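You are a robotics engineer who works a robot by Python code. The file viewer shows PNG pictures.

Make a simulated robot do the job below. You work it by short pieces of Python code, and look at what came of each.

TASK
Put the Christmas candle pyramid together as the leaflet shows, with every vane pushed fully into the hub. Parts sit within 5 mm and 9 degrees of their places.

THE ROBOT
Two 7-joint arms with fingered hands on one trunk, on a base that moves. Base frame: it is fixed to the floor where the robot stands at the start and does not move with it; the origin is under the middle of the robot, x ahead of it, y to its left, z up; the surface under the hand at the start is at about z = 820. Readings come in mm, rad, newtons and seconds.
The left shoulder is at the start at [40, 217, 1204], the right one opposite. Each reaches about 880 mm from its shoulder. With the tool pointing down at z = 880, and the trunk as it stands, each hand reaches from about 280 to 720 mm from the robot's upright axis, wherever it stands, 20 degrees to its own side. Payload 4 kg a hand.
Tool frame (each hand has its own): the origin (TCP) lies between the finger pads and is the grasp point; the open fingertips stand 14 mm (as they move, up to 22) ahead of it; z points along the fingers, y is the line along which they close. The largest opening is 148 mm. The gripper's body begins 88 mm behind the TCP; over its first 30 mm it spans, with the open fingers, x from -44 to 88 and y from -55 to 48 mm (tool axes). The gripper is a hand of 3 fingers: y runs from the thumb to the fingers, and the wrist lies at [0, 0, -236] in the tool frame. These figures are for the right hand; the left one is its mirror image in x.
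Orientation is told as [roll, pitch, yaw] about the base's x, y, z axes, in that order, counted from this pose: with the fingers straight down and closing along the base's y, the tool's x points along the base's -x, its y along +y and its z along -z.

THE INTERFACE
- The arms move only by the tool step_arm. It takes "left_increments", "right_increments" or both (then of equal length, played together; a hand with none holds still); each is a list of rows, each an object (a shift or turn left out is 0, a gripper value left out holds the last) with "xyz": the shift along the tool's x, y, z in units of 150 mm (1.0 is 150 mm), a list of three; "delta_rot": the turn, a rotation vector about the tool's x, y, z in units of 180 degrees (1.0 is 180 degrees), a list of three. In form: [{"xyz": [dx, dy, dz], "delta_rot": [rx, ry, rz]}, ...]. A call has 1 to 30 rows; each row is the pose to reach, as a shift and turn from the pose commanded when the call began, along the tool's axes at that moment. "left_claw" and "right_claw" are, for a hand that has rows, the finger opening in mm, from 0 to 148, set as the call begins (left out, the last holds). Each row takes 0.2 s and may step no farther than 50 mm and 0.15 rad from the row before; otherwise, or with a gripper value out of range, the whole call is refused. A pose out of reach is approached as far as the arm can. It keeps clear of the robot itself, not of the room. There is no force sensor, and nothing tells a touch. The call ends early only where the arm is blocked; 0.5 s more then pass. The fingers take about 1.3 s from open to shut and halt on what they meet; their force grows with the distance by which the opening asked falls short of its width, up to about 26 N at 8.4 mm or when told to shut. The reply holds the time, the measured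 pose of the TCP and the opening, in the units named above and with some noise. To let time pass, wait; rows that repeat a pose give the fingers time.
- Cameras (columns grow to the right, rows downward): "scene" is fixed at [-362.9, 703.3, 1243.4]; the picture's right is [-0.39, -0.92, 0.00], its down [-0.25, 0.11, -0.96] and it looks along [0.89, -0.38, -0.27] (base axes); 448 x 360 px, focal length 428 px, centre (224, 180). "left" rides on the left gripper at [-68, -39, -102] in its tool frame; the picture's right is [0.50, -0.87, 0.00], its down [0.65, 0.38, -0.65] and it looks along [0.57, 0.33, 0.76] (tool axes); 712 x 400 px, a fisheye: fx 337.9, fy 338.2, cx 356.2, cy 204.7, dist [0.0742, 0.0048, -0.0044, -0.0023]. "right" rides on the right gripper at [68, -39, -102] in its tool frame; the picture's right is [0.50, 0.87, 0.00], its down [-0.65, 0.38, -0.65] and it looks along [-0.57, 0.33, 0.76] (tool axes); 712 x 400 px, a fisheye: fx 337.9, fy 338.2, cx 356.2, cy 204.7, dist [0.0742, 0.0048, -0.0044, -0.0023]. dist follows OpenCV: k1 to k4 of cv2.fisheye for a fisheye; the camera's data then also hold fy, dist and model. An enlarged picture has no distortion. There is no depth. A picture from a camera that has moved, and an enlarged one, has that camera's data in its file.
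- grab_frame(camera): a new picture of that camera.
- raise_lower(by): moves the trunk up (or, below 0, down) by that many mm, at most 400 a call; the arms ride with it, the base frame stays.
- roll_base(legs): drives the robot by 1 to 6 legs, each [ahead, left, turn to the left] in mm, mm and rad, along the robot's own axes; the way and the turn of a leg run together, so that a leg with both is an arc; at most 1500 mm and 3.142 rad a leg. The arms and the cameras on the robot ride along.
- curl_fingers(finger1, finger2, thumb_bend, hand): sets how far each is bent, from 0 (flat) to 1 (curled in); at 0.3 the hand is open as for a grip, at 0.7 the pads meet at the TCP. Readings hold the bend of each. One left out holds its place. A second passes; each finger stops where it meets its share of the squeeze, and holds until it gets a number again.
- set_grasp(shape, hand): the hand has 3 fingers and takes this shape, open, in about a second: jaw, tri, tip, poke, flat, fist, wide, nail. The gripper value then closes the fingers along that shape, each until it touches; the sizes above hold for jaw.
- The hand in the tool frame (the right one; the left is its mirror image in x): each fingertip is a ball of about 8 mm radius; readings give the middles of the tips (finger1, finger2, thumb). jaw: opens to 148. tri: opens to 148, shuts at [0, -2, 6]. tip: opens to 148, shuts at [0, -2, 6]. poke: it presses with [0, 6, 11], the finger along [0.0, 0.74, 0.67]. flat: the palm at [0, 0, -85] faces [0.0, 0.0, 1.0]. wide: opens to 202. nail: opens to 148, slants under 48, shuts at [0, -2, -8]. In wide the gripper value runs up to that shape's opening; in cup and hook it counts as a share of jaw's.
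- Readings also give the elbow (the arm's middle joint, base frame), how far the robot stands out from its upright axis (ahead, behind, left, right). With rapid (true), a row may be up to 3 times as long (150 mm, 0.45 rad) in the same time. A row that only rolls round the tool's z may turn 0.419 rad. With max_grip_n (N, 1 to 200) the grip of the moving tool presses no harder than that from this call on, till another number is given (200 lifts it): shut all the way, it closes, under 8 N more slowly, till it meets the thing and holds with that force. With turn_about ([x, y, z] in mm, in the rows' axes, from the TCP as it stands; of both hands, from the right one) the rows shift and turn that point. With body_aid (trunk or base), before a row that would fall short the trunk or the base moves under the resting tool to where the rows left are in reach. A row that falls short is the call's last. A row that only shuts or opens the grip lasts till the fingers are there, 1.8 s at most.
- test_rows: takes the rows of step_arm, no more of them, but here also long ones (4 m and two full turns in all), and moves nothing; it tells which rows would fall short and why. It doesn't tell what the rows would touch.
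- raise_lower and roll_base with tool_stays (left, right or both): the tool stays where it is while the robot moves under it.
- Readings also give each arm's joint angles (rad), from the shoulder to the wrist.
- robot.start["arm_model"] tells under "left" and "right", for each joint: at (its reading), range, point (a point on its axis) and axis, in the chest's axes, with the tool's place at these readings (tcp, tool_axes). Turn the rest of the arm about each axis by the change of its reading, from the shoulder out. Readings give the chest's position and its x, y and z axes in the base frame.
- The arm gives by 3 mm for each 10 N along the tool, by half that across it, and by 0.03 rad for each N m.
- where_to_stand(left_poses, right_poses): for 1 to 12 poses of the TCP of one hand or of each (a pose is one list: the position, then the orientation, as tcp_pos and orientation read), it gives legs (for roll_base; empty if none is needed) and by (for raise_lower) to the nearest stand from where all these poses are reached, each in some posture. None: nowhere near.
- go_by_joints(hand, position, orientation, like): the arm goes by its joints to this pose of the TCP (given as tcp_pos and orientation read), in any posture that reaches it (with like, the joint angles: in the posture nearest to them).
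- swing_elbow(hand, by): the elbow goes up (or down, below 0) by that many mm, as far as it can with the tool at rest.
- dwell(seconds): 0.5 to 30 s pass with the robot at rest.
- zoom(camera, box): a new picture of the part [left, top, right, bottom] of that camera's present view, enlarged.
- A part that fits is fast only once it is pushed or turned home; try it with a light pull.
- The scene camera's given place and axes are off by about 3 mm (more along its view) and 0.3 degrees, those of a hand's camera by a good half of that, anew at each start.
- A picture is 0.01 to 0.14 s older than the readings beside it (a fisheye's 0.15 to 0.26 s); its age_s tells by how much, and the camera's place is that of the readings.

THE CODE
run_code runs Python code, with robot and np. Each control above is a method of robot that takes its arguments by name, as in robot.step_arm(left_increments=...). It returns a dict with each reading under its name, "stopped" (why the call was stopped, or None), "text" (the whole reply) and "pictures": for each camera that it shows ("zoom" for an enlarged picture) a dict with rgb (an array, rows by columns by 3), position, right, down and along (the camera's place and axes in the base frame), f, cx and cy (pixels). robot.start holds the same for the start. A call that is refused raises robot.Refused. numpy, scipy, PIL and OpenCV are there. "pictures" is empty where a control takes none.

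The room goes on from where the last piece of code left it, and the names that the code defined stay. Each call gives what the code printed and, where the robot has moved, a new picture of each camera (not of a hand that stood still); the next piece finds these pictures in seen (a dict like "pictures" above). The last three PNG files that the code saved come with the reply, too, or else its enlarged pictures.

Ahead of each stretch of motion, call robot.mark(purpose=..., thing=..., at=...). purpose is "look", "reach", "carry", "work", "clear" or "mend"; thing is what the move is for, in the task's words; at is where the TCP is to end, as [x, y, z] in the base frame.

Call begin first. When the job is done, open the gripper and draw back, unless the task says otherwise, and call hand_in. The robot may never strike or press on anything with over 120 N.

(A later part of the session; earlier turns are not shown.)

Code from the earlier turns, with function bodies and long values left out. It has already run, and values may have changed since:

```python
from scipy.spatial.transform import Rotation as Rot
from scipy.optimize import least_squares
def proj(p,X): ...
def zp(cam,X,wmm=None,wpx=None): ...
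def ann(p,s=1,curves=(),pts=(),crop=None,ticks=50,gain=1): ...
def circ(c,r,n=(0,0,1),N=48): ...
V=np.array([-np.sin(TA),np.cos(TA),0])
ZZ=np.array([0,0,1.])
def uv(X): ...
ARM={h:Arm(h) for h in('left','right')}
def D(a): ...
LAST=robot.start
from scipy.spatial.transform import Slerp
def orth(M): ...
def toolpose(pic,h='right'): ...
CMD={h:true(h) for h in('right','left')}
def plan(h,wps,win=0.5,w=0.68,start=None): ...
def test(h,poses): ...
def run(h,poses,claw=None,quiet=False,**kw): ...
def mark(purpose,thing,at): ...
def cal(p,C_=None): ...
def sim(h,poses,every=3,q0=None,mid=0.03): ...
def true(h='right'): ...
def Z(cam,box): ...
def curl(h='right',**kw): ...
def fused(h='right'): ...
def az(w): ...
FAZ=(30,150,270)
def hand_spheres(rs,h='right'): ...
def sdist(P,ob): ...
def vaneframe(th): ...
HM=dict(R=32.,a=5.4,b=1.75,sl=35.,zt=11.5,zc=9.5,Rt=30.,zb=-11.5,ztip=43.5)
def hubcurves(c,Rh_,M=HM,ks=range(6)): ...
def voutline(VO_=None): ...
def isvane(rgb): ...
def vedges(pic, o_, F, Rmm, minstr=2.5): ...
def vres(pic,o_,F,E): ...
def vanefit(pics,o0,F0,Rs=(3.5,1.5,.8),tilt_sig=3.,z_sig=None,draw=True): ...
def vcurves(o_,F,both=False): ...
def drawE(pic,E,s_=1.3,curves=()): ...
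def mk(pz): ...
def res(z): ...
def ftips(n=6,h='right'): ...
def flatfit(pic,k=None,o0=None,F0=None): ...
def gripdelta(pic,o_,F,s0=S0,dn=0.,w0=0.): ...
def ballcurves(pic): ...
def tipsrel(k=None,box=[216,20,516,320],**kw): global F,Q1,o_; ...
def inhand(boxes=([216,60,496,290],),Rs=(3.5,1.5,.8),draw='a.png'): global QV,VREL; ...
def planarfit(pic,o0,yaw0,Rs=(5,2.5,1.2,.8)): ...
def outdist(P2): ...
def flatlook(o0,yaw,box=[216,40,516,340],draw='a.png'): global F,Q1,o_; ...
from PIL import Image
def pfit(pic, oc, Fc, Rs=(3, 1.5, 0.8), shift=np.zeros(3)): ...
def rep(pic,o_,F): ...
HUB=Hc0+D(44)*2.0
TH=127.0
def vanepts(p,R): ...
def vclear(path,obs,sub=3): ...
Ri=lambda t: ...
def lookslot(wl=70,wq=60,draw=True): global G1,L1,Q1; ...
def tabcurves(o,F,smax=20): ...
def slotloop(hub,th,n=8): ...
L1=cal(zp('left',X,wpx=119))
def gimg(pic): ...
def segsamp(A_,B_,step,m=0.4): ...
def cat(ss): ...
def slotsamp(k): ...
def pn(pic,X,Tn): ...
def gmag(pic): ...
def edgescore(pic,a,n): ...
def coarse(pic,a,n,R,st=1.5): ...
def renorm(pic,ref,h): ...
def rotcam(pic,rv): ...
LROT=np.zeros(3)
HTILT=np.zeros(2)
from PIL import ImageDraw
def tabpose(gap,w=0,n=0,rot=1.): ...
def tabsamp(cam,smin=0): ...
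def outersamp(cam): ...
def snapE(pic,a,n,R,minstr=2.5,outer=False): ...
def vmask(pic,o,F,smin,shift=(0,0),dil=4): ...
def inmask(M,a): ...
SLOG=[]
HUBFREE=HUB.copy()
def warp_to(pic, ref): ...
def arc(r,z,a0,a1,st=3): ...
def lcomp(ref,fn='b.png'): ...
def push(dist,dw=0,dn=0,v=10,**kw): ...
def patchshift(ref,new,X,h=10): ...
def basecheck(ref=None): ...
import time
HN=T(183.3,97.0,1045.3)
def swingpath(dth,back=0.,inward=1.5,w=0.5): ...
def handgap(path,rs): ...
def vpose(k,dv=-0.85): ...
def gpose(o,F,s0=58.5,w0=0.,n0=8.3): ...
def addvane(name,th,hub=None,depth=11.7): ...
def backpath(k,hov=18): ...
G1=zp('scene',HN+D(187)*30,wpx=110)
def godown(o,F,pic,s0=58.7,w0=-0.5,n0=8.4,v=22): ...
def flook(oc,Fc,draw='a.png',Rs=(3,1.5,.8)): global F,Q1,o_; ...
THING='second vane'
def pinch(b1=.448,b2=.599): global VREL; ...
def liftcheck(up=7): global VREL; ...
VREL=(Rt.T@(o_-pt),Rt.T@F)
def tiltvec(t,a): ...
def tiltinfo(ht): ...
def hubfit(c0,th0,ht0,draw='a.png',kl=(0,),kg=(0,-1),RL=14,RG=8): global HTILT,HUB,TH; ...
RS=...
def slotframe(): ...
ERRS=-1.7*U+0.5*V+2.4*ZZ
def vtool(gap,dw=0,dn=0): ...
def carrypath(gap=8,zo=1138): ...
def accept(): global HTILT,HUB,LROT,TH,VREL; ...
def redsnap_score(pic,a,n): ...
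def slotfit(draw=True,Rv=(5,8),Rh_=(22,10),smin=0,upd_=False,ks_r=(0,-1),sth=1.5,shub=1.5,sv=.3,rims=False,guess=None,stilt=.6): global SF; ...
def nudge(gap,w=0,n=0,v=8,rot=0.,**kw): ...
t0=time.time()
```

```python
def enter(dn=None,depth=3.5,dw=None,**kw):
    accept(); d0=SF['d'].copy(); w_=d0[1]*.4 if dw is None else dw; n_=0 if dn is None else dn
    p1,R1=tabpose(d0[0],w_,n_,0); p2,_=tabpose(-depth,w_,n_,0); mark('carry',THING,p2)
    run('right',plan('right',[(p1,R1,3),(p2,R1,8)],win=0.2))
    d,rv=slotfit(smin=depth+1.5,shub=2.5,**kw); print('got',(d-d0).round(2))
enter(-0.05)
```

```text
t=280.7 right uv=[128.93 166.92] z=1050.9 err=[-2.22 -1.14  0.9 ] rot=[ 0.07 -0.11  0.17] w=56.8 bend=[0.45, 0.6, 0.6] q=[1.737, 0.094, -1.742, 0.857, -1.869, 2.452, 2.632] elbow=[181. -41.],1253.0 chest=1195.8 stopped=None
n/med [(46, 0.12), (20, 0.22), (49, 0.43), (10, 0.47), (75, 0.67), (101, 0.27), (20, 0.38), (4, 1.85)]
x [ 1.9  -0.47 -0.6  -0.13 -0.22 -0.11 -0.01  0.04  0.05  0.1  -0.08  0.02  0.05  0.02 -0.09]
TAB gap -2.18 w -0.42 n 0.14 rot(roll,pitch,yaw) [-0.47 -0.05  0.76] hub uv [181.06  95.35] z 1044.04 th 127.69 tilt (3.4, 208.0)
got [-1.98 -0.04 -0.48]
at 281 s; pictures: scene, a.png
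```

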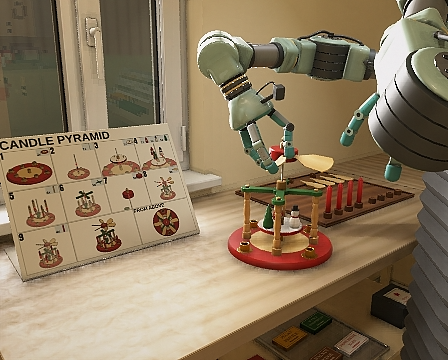

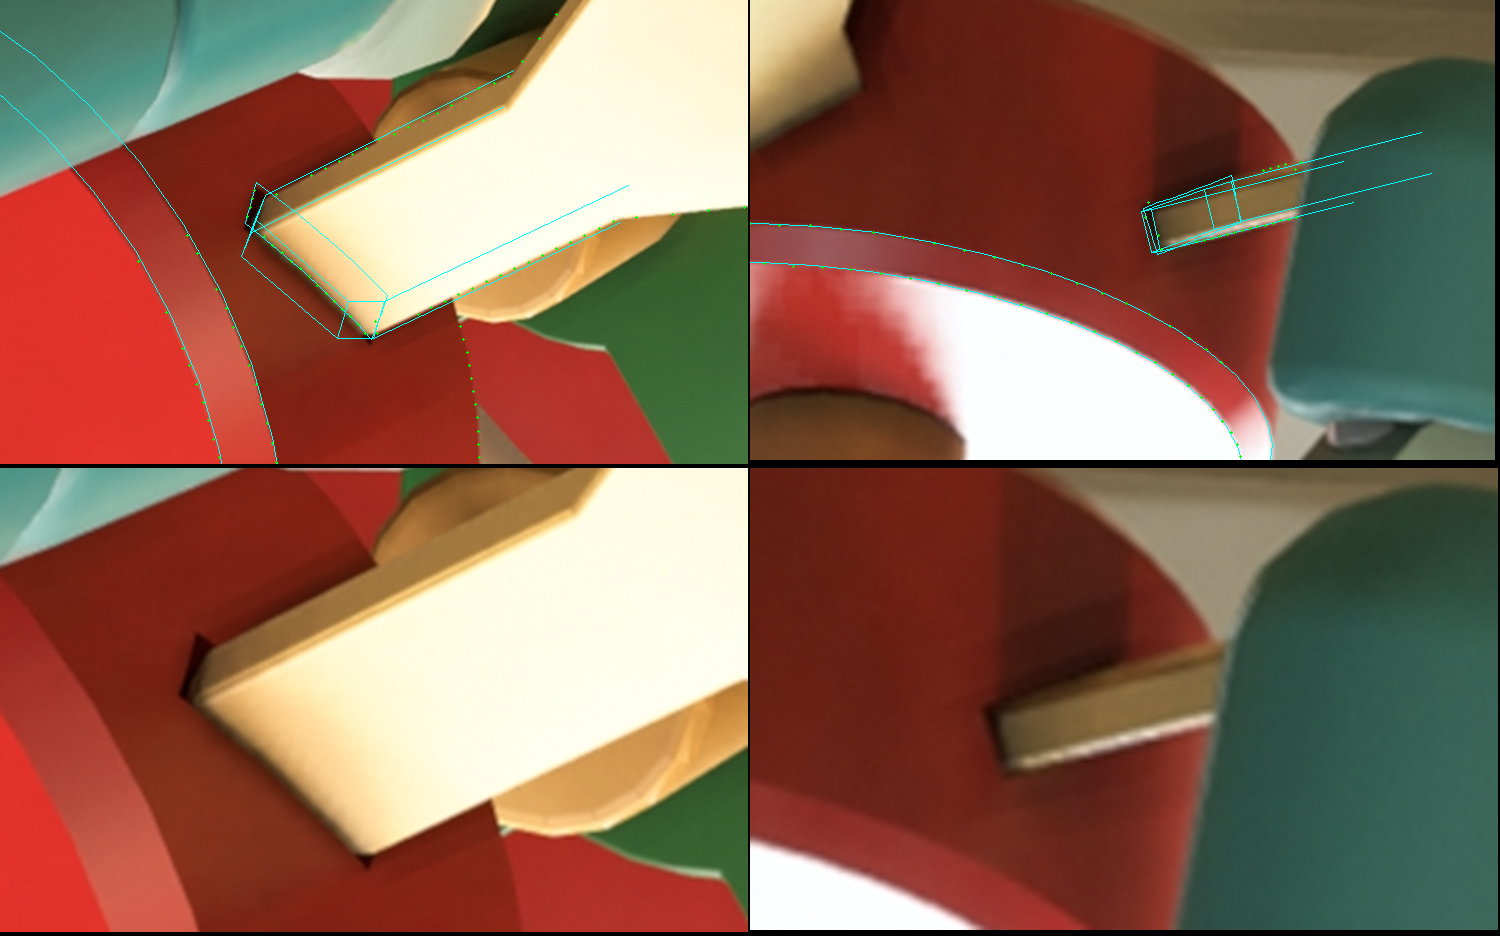

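```python
def tocatch(extra=2.0,**kw):
    global HUBFREE
    accept(); HUBFREE=HUB.copy(); d0=SF['d'].copy(); pn_,Rn_=tabpose(-11.7-extra,d0[1]*.5,d0[2]*.5+.2,0.); mark('carry',THING,pn_)
    run('right',plan('right',[(pn_,Rn_,14)],win=0.2))
    d,rv=slotfit(smin=13,rims=True,shub=2.5,sth=2,stilt=1,guess=-SF['Fs'][:,0]*extra*.8,**kw); print('hub shift',(SF['Fs'].T@(SF['c']-HUBFREE)).round(2))
tocatch()
```

```text
t=282.3 right uv=[136.03 156.97] z=1052.3 err=[-1.88 -1.86  1.91] rot=[ 0.11 -0.11  0.13] w=56.8 bend=[0.45, 0.6, 0.6] q=[1.74, 0.133, -1.735, 0.904, -1.869, 2.445, 2.648] elbow=[192. -48.],1255.6 chest=1195.8 stopped=None
n/med [(34, 0.15), (6, 0.16), (50, 0.54), (10, 2.1), (81, 0.17), (82, 0.22)]
x [ 3.87 -3.03 -1.    0.65  0.8   1.13  0.07  0.05  0.02  0.03 -0.15  0.05 -0.09  0.05 -0.05]
TAB gap -7.70 w -0.03 n 0.06 rot(roll,pitch,yaw) [-0.41  0.57 -0.53] hub uv [185.04  90.19] z 1043.06 th 128.34 tilt (3.37, 231.0)
hub shift [-6.53 -0.4  -0.8 ]
at 282 s; pictures: scene, right, a.png
```

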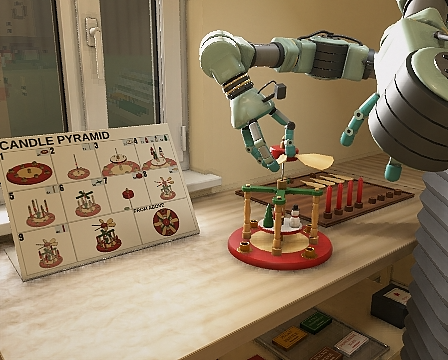

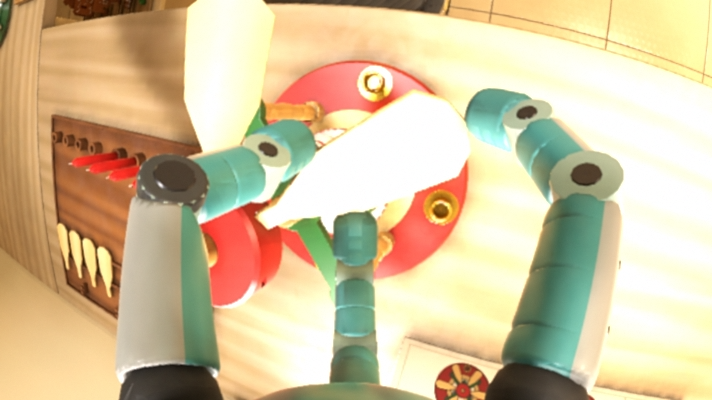

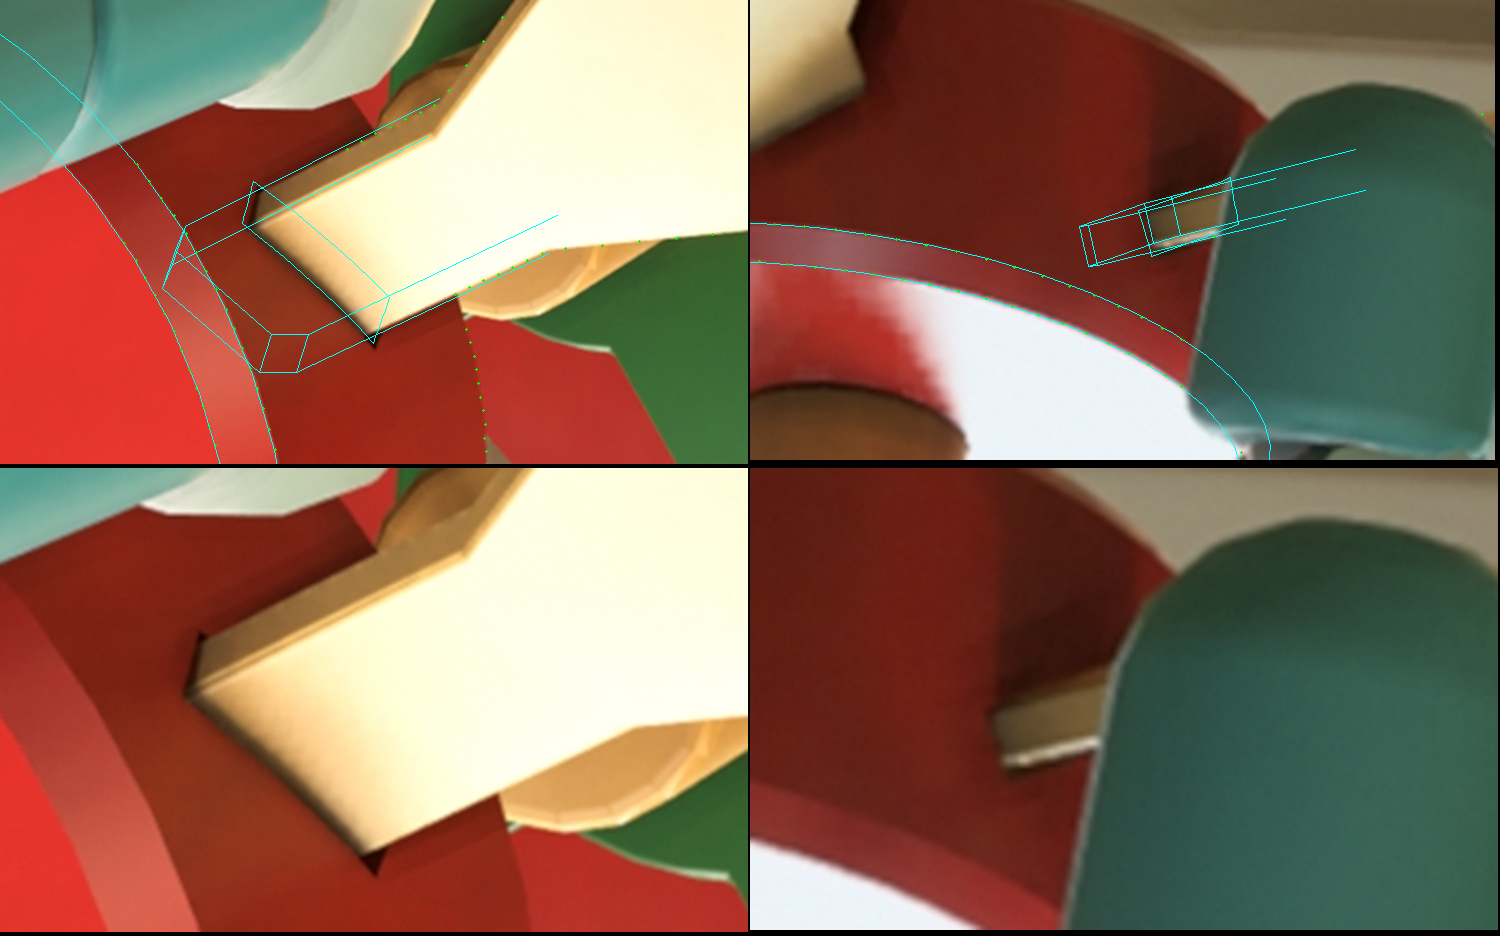

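```python
def shift(dv,v=5,purpose='carry',smin=13,**kw):
    accept(); d0=SF['d'].copy(); p,R=CMD['right']; mark(purpose,THING,p+dv)
    run('right',plan('right',[(p+dv,R,v)],win=0.2))
    d,rv=slotfit(smin=smin,rims=True,shub=3,sth=2,stilt=1,**kw); print('got',(d-d0).round(2),'hub shift',(SF['Fs'].T@(SF['c']-HUBFREE)).round(2))
shift(-ZZ*1.2,guess=D(TH)*1.5,Rh_=(50,16))
```

```text
t=283.2 right uv=[135.95 157.43] z=1052.1 err=[-2.08 -1.42  2.94] rot=[-0.01 -0.14  0.12] w=56.8 bend=[0.45, 0.6, 0.6] q=[1.738, 0.131, -1.737, 0.901, -1.869, 2.445, 2.646] elbow=[192. -49.],1252.3 chest=1195.8 stopped=None
n/med [(33, 0.19), (6, 0.61), (51, 0.62), (6, 0.46), (83, 0.17), (90, 0.2)]
x [ 1.11 -1.23  1.11  0.31  0.12  0.12 -0.04 -0.    0.07  0.14 -0.03 -0.01  0.05 -0.09  0.05]
TAB gap -7.58 w -0.03 n 0.04 rot(roll,pitch,yaw) [-0.22  0.57 -0.92] hub uv [184.89  89.91] z 1044.17 th 128.65 tilt (3.43, 234.0)
got [ 0.12  0.01 -0.02] hub shift [-6.64  0.47 -0.02]
at 283 s; pictures: scene, a.png
```

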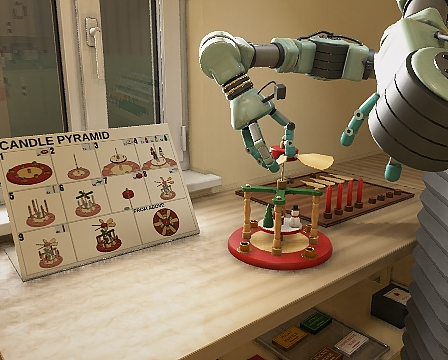

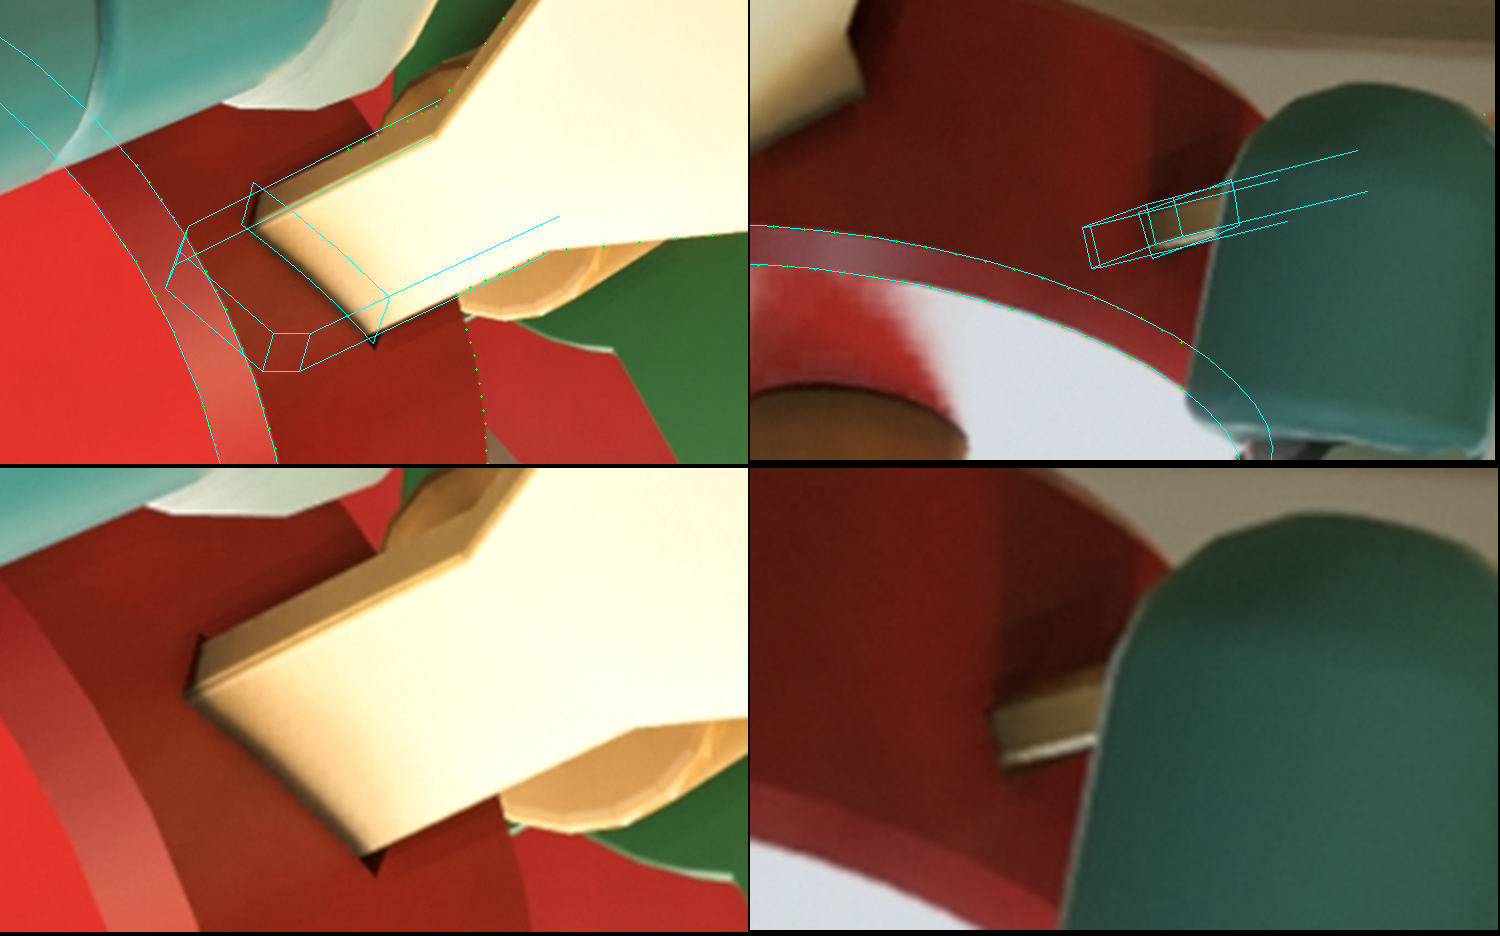

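```python
shift(-ZZ*1.5,guess=D(TH)*1.5,Rh_=(50,16))
```

```text
t=284.1 right uv=[136.81 157.02] z=1049.9 err=[-1.14 -1.62  2.23] rot=[ 0.01 -0.14  0.06] w=56.6 bend=[0.45, 0.6, 0.6] q=[1.735, 0.133, -1.735, 0.904, -1.869, 2.442, 2.648] elbow=[193. -49.],1254.8 chest=1195.8 stopped=None
n/med [(32, 0.35), (5, 0.77), (51, 0.54), (8, 2.2), (83, 0.21), (86, 0.23)]
x [ 1.68 -0.34 -1.19  0.19 -0.46 -0.18 -0.01  0.17  0.31  0.02  0.62 -0.15  0.24  0.14 -0.04]
TAB gap -7.38 w -0.18 n -0.01 rot(roll,pitch,yaw) [-0.49  0.65 -1.09] hub uv [185.51  90.34] z 1042.98 th 128.84 tilt (3.09, 228.0)
got [ 0.2  -0.16 -0.05] hub shift [-6.7  -0.81 -0.68]
at 284 s; pictures: scene, a.png
```

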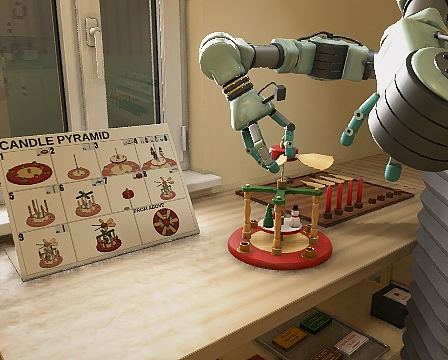

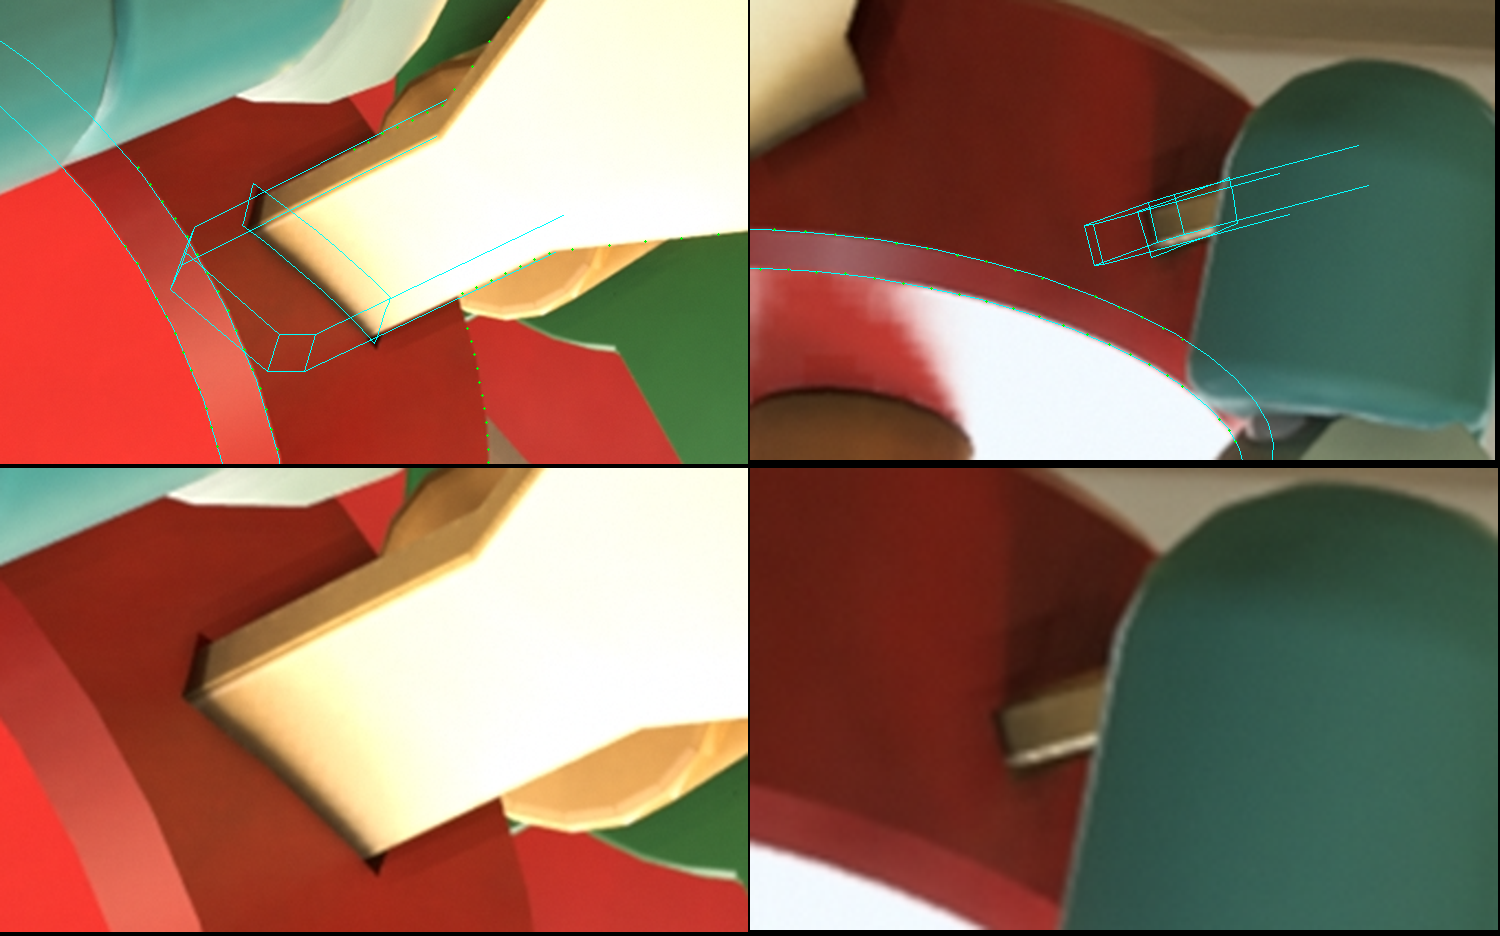

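```python
accept()
print(FAZ, ARM['left'].rg.T)
def armpts(h,q=None):
    c=np.array(LAST['chest position']); Rc=np.array(LAST['chest axes']).T; A=ARM[h]; q=np.array(LAST[h+'_joint angles']) if q is None else q
    p,R=CMD[h]; q,e,P=A.ik(Rc.T@(p-c),Rc.T@R,q,it=3,mid=0); return P@Rc.T+c
PRr=armpts('right'); print([(uv(x).round(),x[2].round()) for x in PRr]); PLl=armpts('left'); print([(uv(x).round(),x[2].round()) for x in PLl])
def rotorobs(th,hub=HN,ks=range(1,6)):
    ob={'hub':('cyl',hub[:2],33,hub[2]-13,hub[2]+12),'knob':('cyl',hub[:2],9,hub[2]+11,hub[2]+33),'ktip':('cyl',hub[:2],5,hub[2]+33,hub[2]+42)}
    for k in ks:
        F=vaneframe(th+60*k); o=hub+F[:,0]*18
        for w_,s0,s1,w0 in ((-19,50,98,-16),(0,20,106,0),(19,50,98,16),(9,32,104,8),(-9,32,104,-8)): ob[f'v{k}_{w_}']=('cap',o+F@[s0,w0,0],o+F@[s1,w_,0],5.)
    return ob
ROB=rotorobs(128)
pr,Rr=CMD['right']; Sr,lr=hand_spheres([55,27,27],'right'); Fs=SF['Fs']
RH=np.concatenate([np.c_[Sr[:,:3]@Rr.T+pr+ERRS+Fs[:,0]*dd,Sr[:,3]] for dd in (12,-6)]); lr2=np.r_[lr,lr]
RARM={'rfore':('cap',PRr[3],PRr[5],50.),'rupper':('cap',PRr[1],PRr[3],55.)}
def bracepose(x,hub=HN):
    a,e,psi,r1,r2,rt,phi=x; z=-(np.cos(np.radians(e))*D(a)+np.sin(np.radians(e))*ZZ); low=-ZZ-(-ZZ@z)*z; low/=np.linalg.norm(low)
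    low=Rot.from_rotvec(z*np.radians(psi)).apply(low); f1=np.array([np.cos(np.radians(150)),np.sin(np.radians(150)),0])
    R=np.c_[low,np.cross(z,low),z]@np.c_[f1,np.cross([0,0,1],f1),[0,0,1]].T
    ball=hub+18.5*D(phi)+ZZ*24; return ball-R@(f1*r1+[0,0,6]),R
def braceclear(x,full=False):
    p,R=bracepose(x); S,lab=hand_spheres(list(x[3:6]),'left'); P=S[:,:3]@R.T+p; out=[]
    dd=np.linalg.norm(P[:,None]-RH[None,:,:3],axis=2)-S[:,3][:,None]-RH[None,:,3]; i,j=np.unravel_index(dd.argmin(),dd.shape); out.append((dd.min()-12,str(lab[i]),'R'+str(lr2[j])))
    for k,ob in RARM.items(): d=sdist(P,ob)-S[:,3]; out.append((d.min()-15,str(lab[d.argmin()]),k))
    for k,ob in ROB.items():
        d=sdist(P,ob)-S[:,3]
        if k in('knob','hub','ktip'): d=d+np.where(lab=='f1t',99,np.where(lab=='f1d',9,0))
        out.append((d.min()-(3 if k in('knob','hub','ktip') else 6),str(lab[d.argmin()]),k))
    out.sort(); return out[:6] if full else out[0][0]
from scipy.optimize import differential_evolution
res=differential_evolution(lambda x:-braceclear(x)+abs(x[6]-307)*.15,[(170,225),(25,60),(-40,40),(10,82),(10,82),(10,82),(285,325)],maxiter=25,popsize=10,seed=1,tol=1e-3)
print(res.x.round(1),[(round(a,1),b,c) for a,b,c in braceclear(res.x,True)])
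```

```text
(30, 150, 270) [[-1.15 -0.4  -2.57  0.03 -2.86 -2.86 -3.  ]
 [ 2.97  2.57  2.57  2.51  2.86  2.86  3.  ]]
[(array([-126., -243.]), np.float64(1197.0)), (array([ -76., -292.]), np.float64(1197.0)), (array([   8., -223.]), np.float64(1214.0)), (array([186., -40.]), np.float64(1249.0)), (array([221.,  47.]), np.float64(1254.0)), (array([233., 235.]), np.float64(1249.0)), (array([211., 217.]), np.float64(1202.0))]
[(array([-334.,  -37.]), np.float64(1196.0)), (array([-384.,   12.]), np.float64(1196.0)), (array([-361.,  119.]), np.float64(1192.0)), (array([-282.,  364.]), np.float64(1199.0)), (array([-225.,  310.]), np.float64(1249.0)), (array([-150.,  157.]), np.float64(1332.0)), (array([-141.,  155.]), np.float64(1278.0))]
[203.   44.5  14.9  12.7  50.1  34.3 305.3] [(np.float64(2.7), 'f1m', 'hub'), (np.float64(2.7), 'body', 'rfore'), (np.float64(2.8), 'f1m', 'knob'), (np.float64(5.0), 'thm', 'Rbody'), (np.float64(7.4), 'wrist', 'rupper'), (np.float64(7.5), 'f1m', 'ktip')]
at 284 s; pictures: none, as the robot has not moved
```

```python
XB=np.array([203.,45,15,13,50,34,305]); LRS=[13,50,34]
def knobc(): return SF['c']+SF['Rh'][:,2]*22-ZZ*22
def lclear(path,obs,rs=None,sub=2):
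    S,lab=hand_spheres(rs or LRS,'left'); pr_,Rr_=CMD['right']; Sr,lr=hand_spheres([55,27,27],'right'); Prr=Sr[:,:3]@Rr_.T+pr_+ERRS; A_=armpts('right')
    obs={**obs,'rfore':('cap',A_[3],A_[5],50.),'rupper':('cap',A_[1],A_[3],55.)}; worst={}; prv=CMD['left']
    for i,(p,R) in enumerate(path):
        for t in np.arange(1,sub+1)/sub:
            P=S[:,:3]@orth(prv[1]*(1-t)+R*t).T+prv[0]*(1-t)+p*t+ERRL
            dd=np.linalg.norm(P[:,None]-Prr[None],axis=2)-S[:,3][:,None]-Sr[None,:,3]; a,b=np.unravel_index(dd.argmin(),dd.shape); c_=[(dd.min(),'R'+str(lr[b]),str(lab[a]))]
            for k,ob in obs.items(): d=sdist(P,ob)-S[:,3]; c_.append((d.min(),k,str(lab[d.argmin()])))
            for d,k,l in c_:
                kk=k.split('_')[0] if k[0]!='R' else 'R'
                if kk not in worst or d<worst[kk][0]: worst[kk]=(round(float(d),1),k,l,i)
        prv=(p,R)
    return sorted(worst.values())[:7]
true('left'); pl_,Rl_=fused('left'); ERRL=pl_-CMD['left'][0]; print('ERRL',ERRL, 'LROT',np.degrees(LROT))
LOBS=CMD['left']
def bracein(hub,off=28):
    p,R=CMD['left']; pb,Rb=bracepose(XB,hub); pb=pb-ERRL+D(305)*3; back=D(205)*np.cos(.4)+ZZ*np.sin(.4)
    s1=Slerp([0,1],Rot.from_matrix([R,Rb]))
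    return plan('left',[(pb+back*130+V*25,s1(.8).as_matrix(),200),(pb+back*off,Rb,130)],win=0.5),pb,Rb,back
pathL,pb,Rb,back=bracein(knobc())
sim('left',pathL+[(pb,Rb)],every=2); test('left',pathL+[(pb+back*14,Rb),(pb,Rb)]); print(lclear(pathL,rotorobs(TH,knobc()))); print(lclear(pathL+[(pb,Rb)],rotorobs(TH,knobc())))
```

```text
ERRL [-3.1  -1.2   0.69] LROT [0.58 0.35 0.02]
0 [-104.  147.] 1101.0 [ 1.55  0.55 -0.95  2.37 -2.22  2.44  2.27] e 0.0 elb [-277.  363.] 1205.0 wr [-146.  151.] 1333.0
2 [-62. 126.] 1107.0 [ 1.65  0.42 -1.08  2.35 -2.28  2.36  2.25] e 0.0 elb [-234.  344.] 1238.0 wr [-119.  109.] 1335.0
4 [-7. 98.] 1115.0 [ 1.76  0.27 -1.22  2.29 -2.36  2.25  2.2 ] e 0.0 elb [-189.  312.] 1275.0 wr [-87.  59.] 1333.0
6 [48. 70.] 1123.0 [ 1.86  0.14 -1.35  2.21 -2.44  2.12  2.12] e 0.0 elb [-155.  276.] 1305.0 wr [-58.  15.] 1326.0
8 [100.  50.] 1125.0 [ 1.91  0.04 -1.46  2.12 -2.51  1.98  2.05] e 0.0 elb [-132.  247.] 1321.0 wr [-28. -13.] 1312.0
10 [145.  54.] 1108.0 [ 1.9   0.   -1.57  2.03 -2.58  1.84  1.99] e 0.0 elb [-120.  238.] 1313.0 wr [  2. -12.] 1284.0
12 [178.  59.] 1092.0 [ 1.88 -0.02 -1.64  1.96 -2.63  1.72  1.96] e 0.0 elb [-112.  233.] 1304.0 wr [26. -6.] 1260.0
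14 [206.  71.] 1079.0 [ 1.85 -0.04 -1.69  1.86 -2.62  1.62  1.94] e 0.0 elb [-106.  231.] 1293.0 wr [52.  6.] 1246.0
16 rows: every row is in reach
left fingertips at the last pose, as now bent (base frame): [[421.0, 179.0, 1020.0], [539.0, 142.0, 1090.0], [477.0, 267.0, 1116.0]]
[(10.1, 'ktip', 'tht', 13), (13.0, 'knob', 'f1t', 13), (14.2, 'hub', 'f1t', 13), (20.6, 'rupper', 'wrist', 13), (20.7, 'rfore', 'body', 13), (22.0, 'v2_0', 'f1t', 13), (25.7, 'v1_19', 'f1m', 13)]
[(1.6, 'knob', 'f1d', 14), (3.3, 'hub', 'f1t', 14), (7.1, 'ktip', 'f1d', 14), (12.5, 'rupper', 'wrist', 14), (15.5, 'v2_0', 'f1m', 14), (15.5, 'v3_0', 'f1t', 14), (15.9, 'rfore', 'body', 14)]
at 284 s; pictures: scene
```

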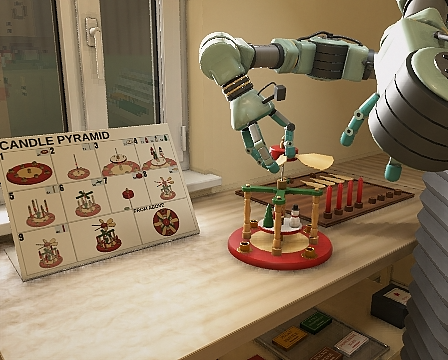

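```python
mark('reach','knob of the hub',pathL[-1][0])
curl('left',finger1=.678,finger2=.478,thumb_bend=.566)
run('left',pathL)
def knobcurves(c,Rh): return [circ(c+Rh[:,2]*z,r,Rh[:,2]) for z,r in ((11.1,9),(24.5,9),(32,8.3),(41,1))]
def leftlook(c=None,Rh=None):
    global L1,G1
    c=SF['c'] if c is None else c; Rh=SF['Rh'] if Rh is None else Rh
    true('left'); L0=zp('left',c+ZZ*15,wpx=260); pl_,Rl_=toolpose(L0,'left'); L1=cal(L0); G1=cal(zp('scene',c+ZZ*30,wpx=110))
    tips=[pl_+Rl_@f for f in np.array(LAST['left_fingertips'])]; cv=hubcurves(c,Rh,ks=(0,1))+knobcurves(c,Rh)+[circ(t,8) for t in tips]
    ann(L1,1.8,cv).save('a.png'); ann(G1,3,cv).save('b.png'); return tips
leftlook();
```

```text
[0.67, 0.47, 0.56] [[-11.9, 7.4, 5.6], [44.2, 25.8, 5.5], [0.6, -35.1, 5.4]] None
t=290.2 left uv=[181.37  59.87] z=1090.7 err=[-1.1  -0.48  0.46] rot=[-0.2  -0.08  0.18] w=28.0 bend=[0.67, 0.47, 0.56] q=[1.881, -0.026, -1.649, 1.969, -2.637, 1.717, 1.972] elbow=[-111.  232.],1309.1 chest=1197.4 stopped=None
at 290 s; pictures: scene, left, a.png, b.png
```

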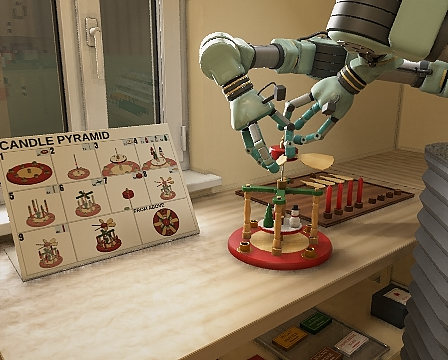

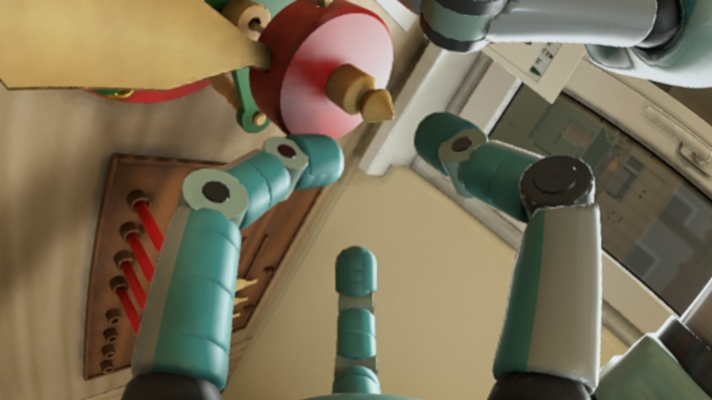

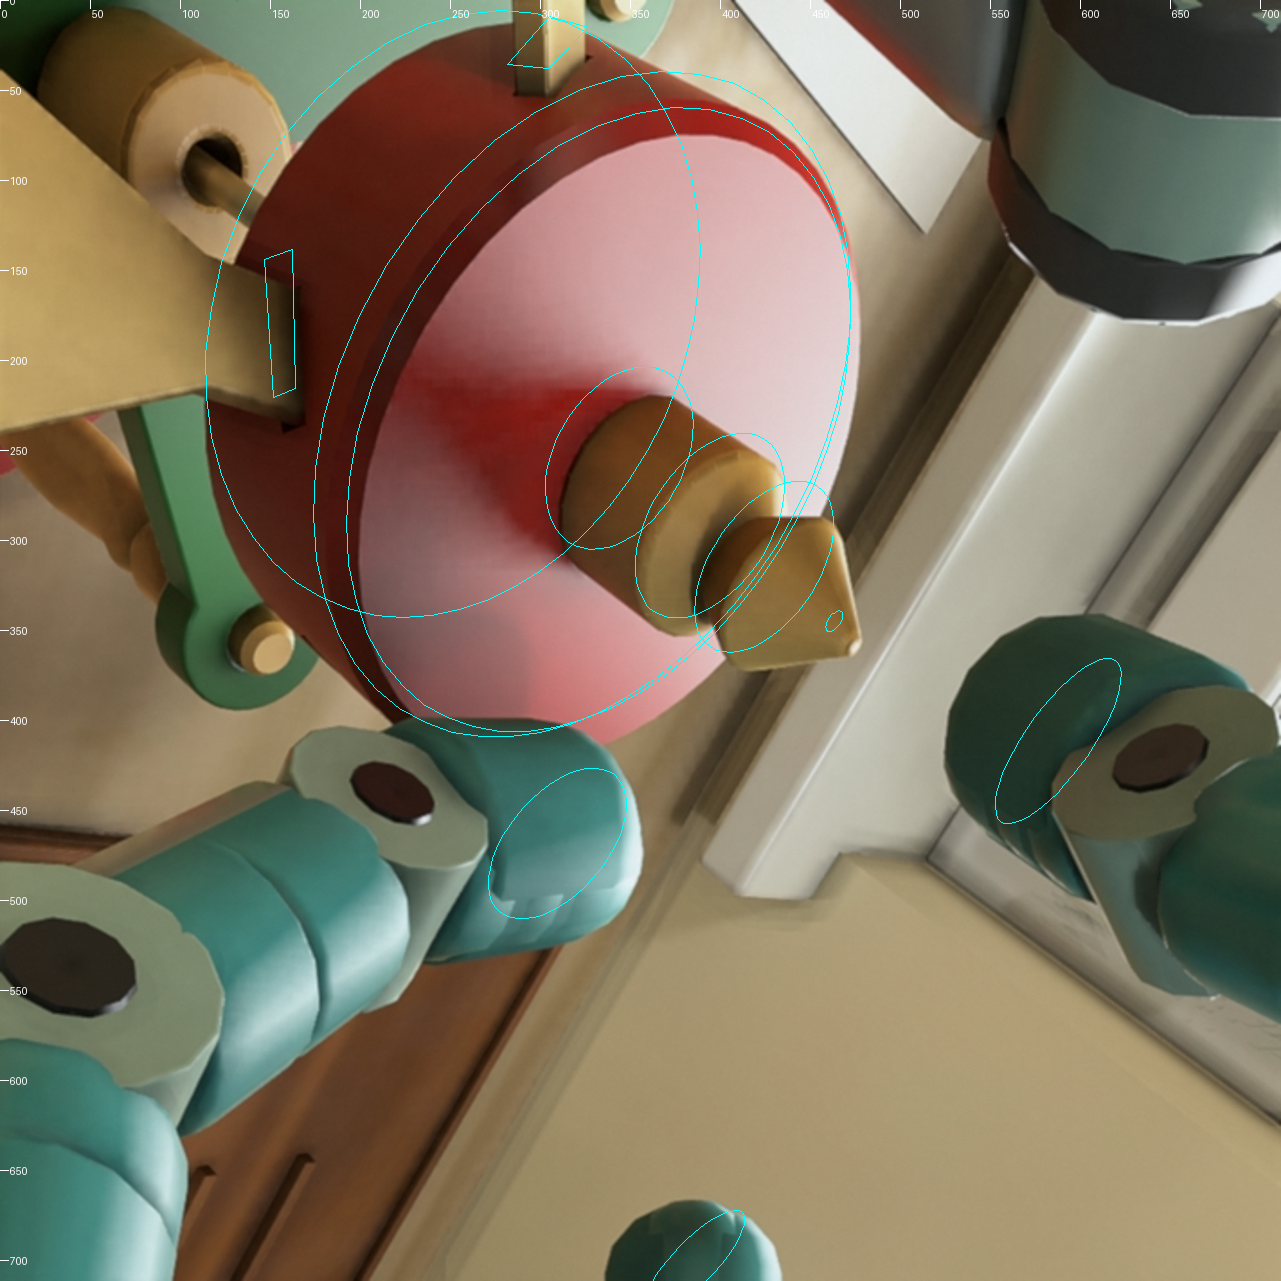

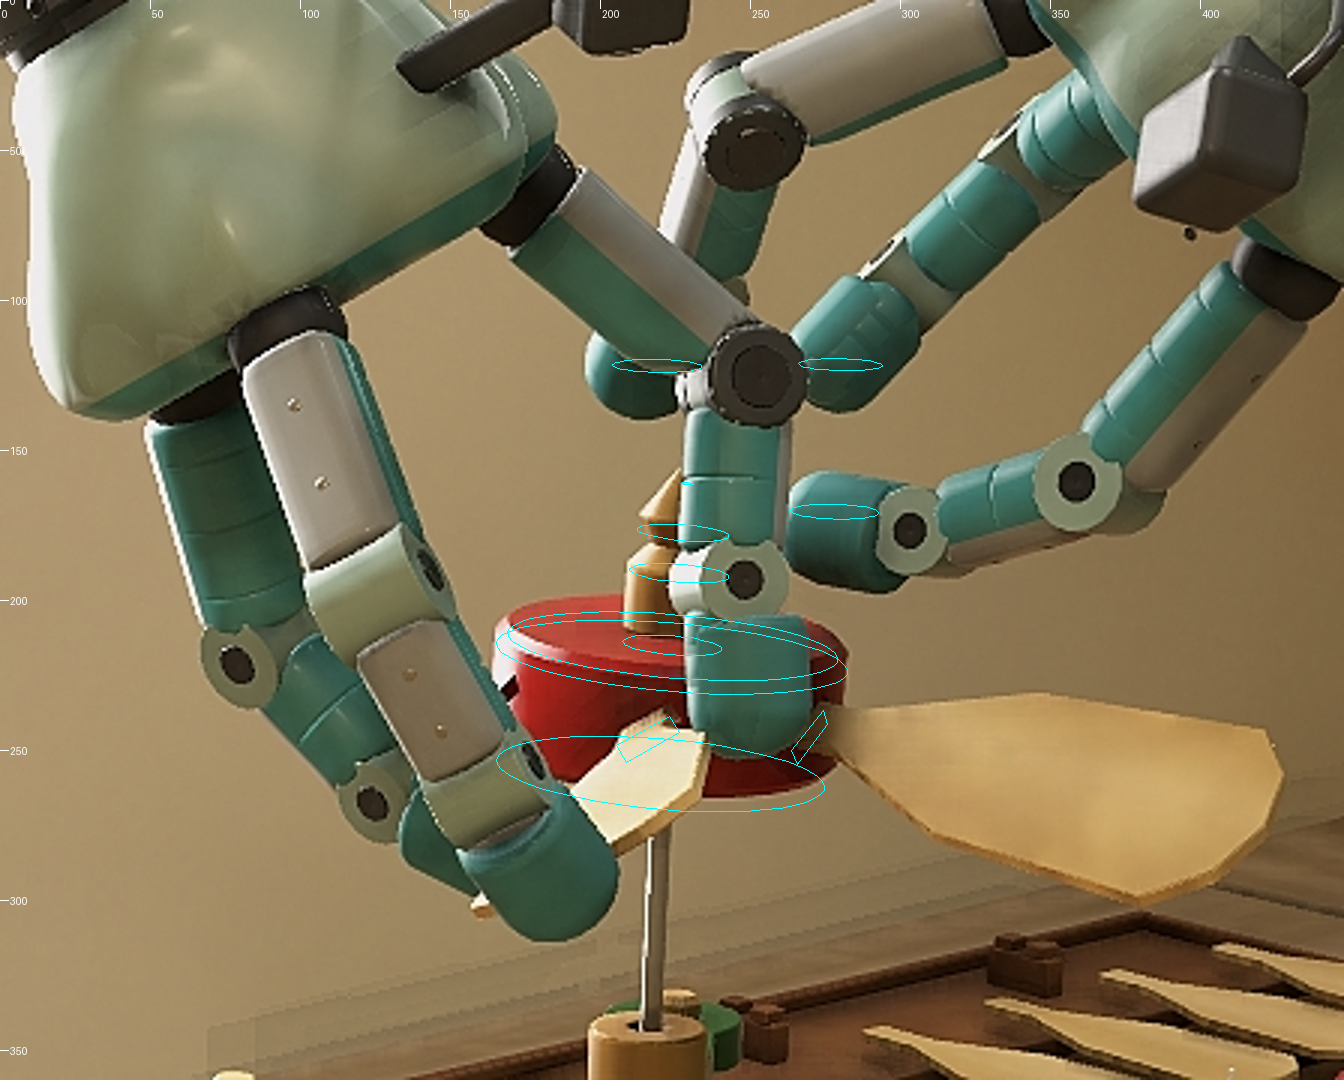

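```python
def lhubfit(c0=None,Rh0=None,draw='a.png',R0=30):
    global LH
    c0=SF['c'] if c0 is None else c0; Rh0=SF['Rh'] if Rh0 is None else Rh0
    true('left'); L0=zp('left',c0+ZZ*15,wpx=260); pl_,Rl_=toolpose(L0,'left'); Lc=cal(L0); a0=az(np.array(Lc['position'])-c0)-az(Rh0[:,0])
    P3,T3=cat([arc(HM['Rt'],HM['zt'],a0-175,a0+175,3),arc(32,HM['zc'],a0-70,a0+70,3),arc(9,HM['zt'],a0-75,a0+75,8),arc(31.3,HM['zb']+.8,a0-60,a0+60,3)])
    def st(x): return c0+x[:3],Rot.from_rotvec([*np.radians(x[3:5]),0]).as_matrix()@Rh0
    x=np.zeros(5)
    for stage,Rp in enumerate((6,5,3)):
        c,Rh=st(x); a,n=pn(Lc,c+P3@Rh.T,T3@Rh.T)
        if stage==0: a=a+coarse(Lc,a,n,R0,2)
        e,ok=snapE(Lc,a,n,Rp,minstr=1.5); e,n=e[ok],n[ok]
        def res(x):
            c,Rh=st(x); r=((proj(Lc,c+P3[ok]@Rh.T)-e)*n).sum(1); return np.r_[np.sign(r)*np.sqrt(np.log1p(r*r)) if stage else np.sign(r)*np.sqrt(2*(np.sqrt(1+r*r)-1)),x[:3]/4,x[3:]/1.5]
        s=least_squares(res,x); x=s.x
    c,Rh=st(x); tips=[pl_+Rl_@f for f in np.array(LAST['left_fingertips'])]; rel=tips[0]-c; h_=rel@Rh[:,2]; rad=rel-h_*Rh[:,2]
    print('n',ok.sum(),'med',np.median(np.abs(s.fun)).round(2),'x',x.round(2),f'f1: r {np.linalg.norm(rad):.1f} az {az(rad):.0f} above top {h_-11.1:.1f}; behind(307) {rad@D(307):.1f} fwd(37) {rad@D(37):.1f}')
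    LH=dict(c=c,Rh=Rh,tip=tips[0])
    if draw: ann(Lc,1.6,hubcurves(c,Rh,ks=(0,1))+knobcurves(c,Rh)+[circ(t,8) for t in tips]).save(draw)
lhubfit()
```

```text
n 175 med 0.18 x [ 0.25 -1.76  3.01 -1.19 -0.49] f1: r 29.7 az 251 above top 20.9; behind(307) 16.7 fwd(37) -24.5
at 290 s; pictures: a.png
```

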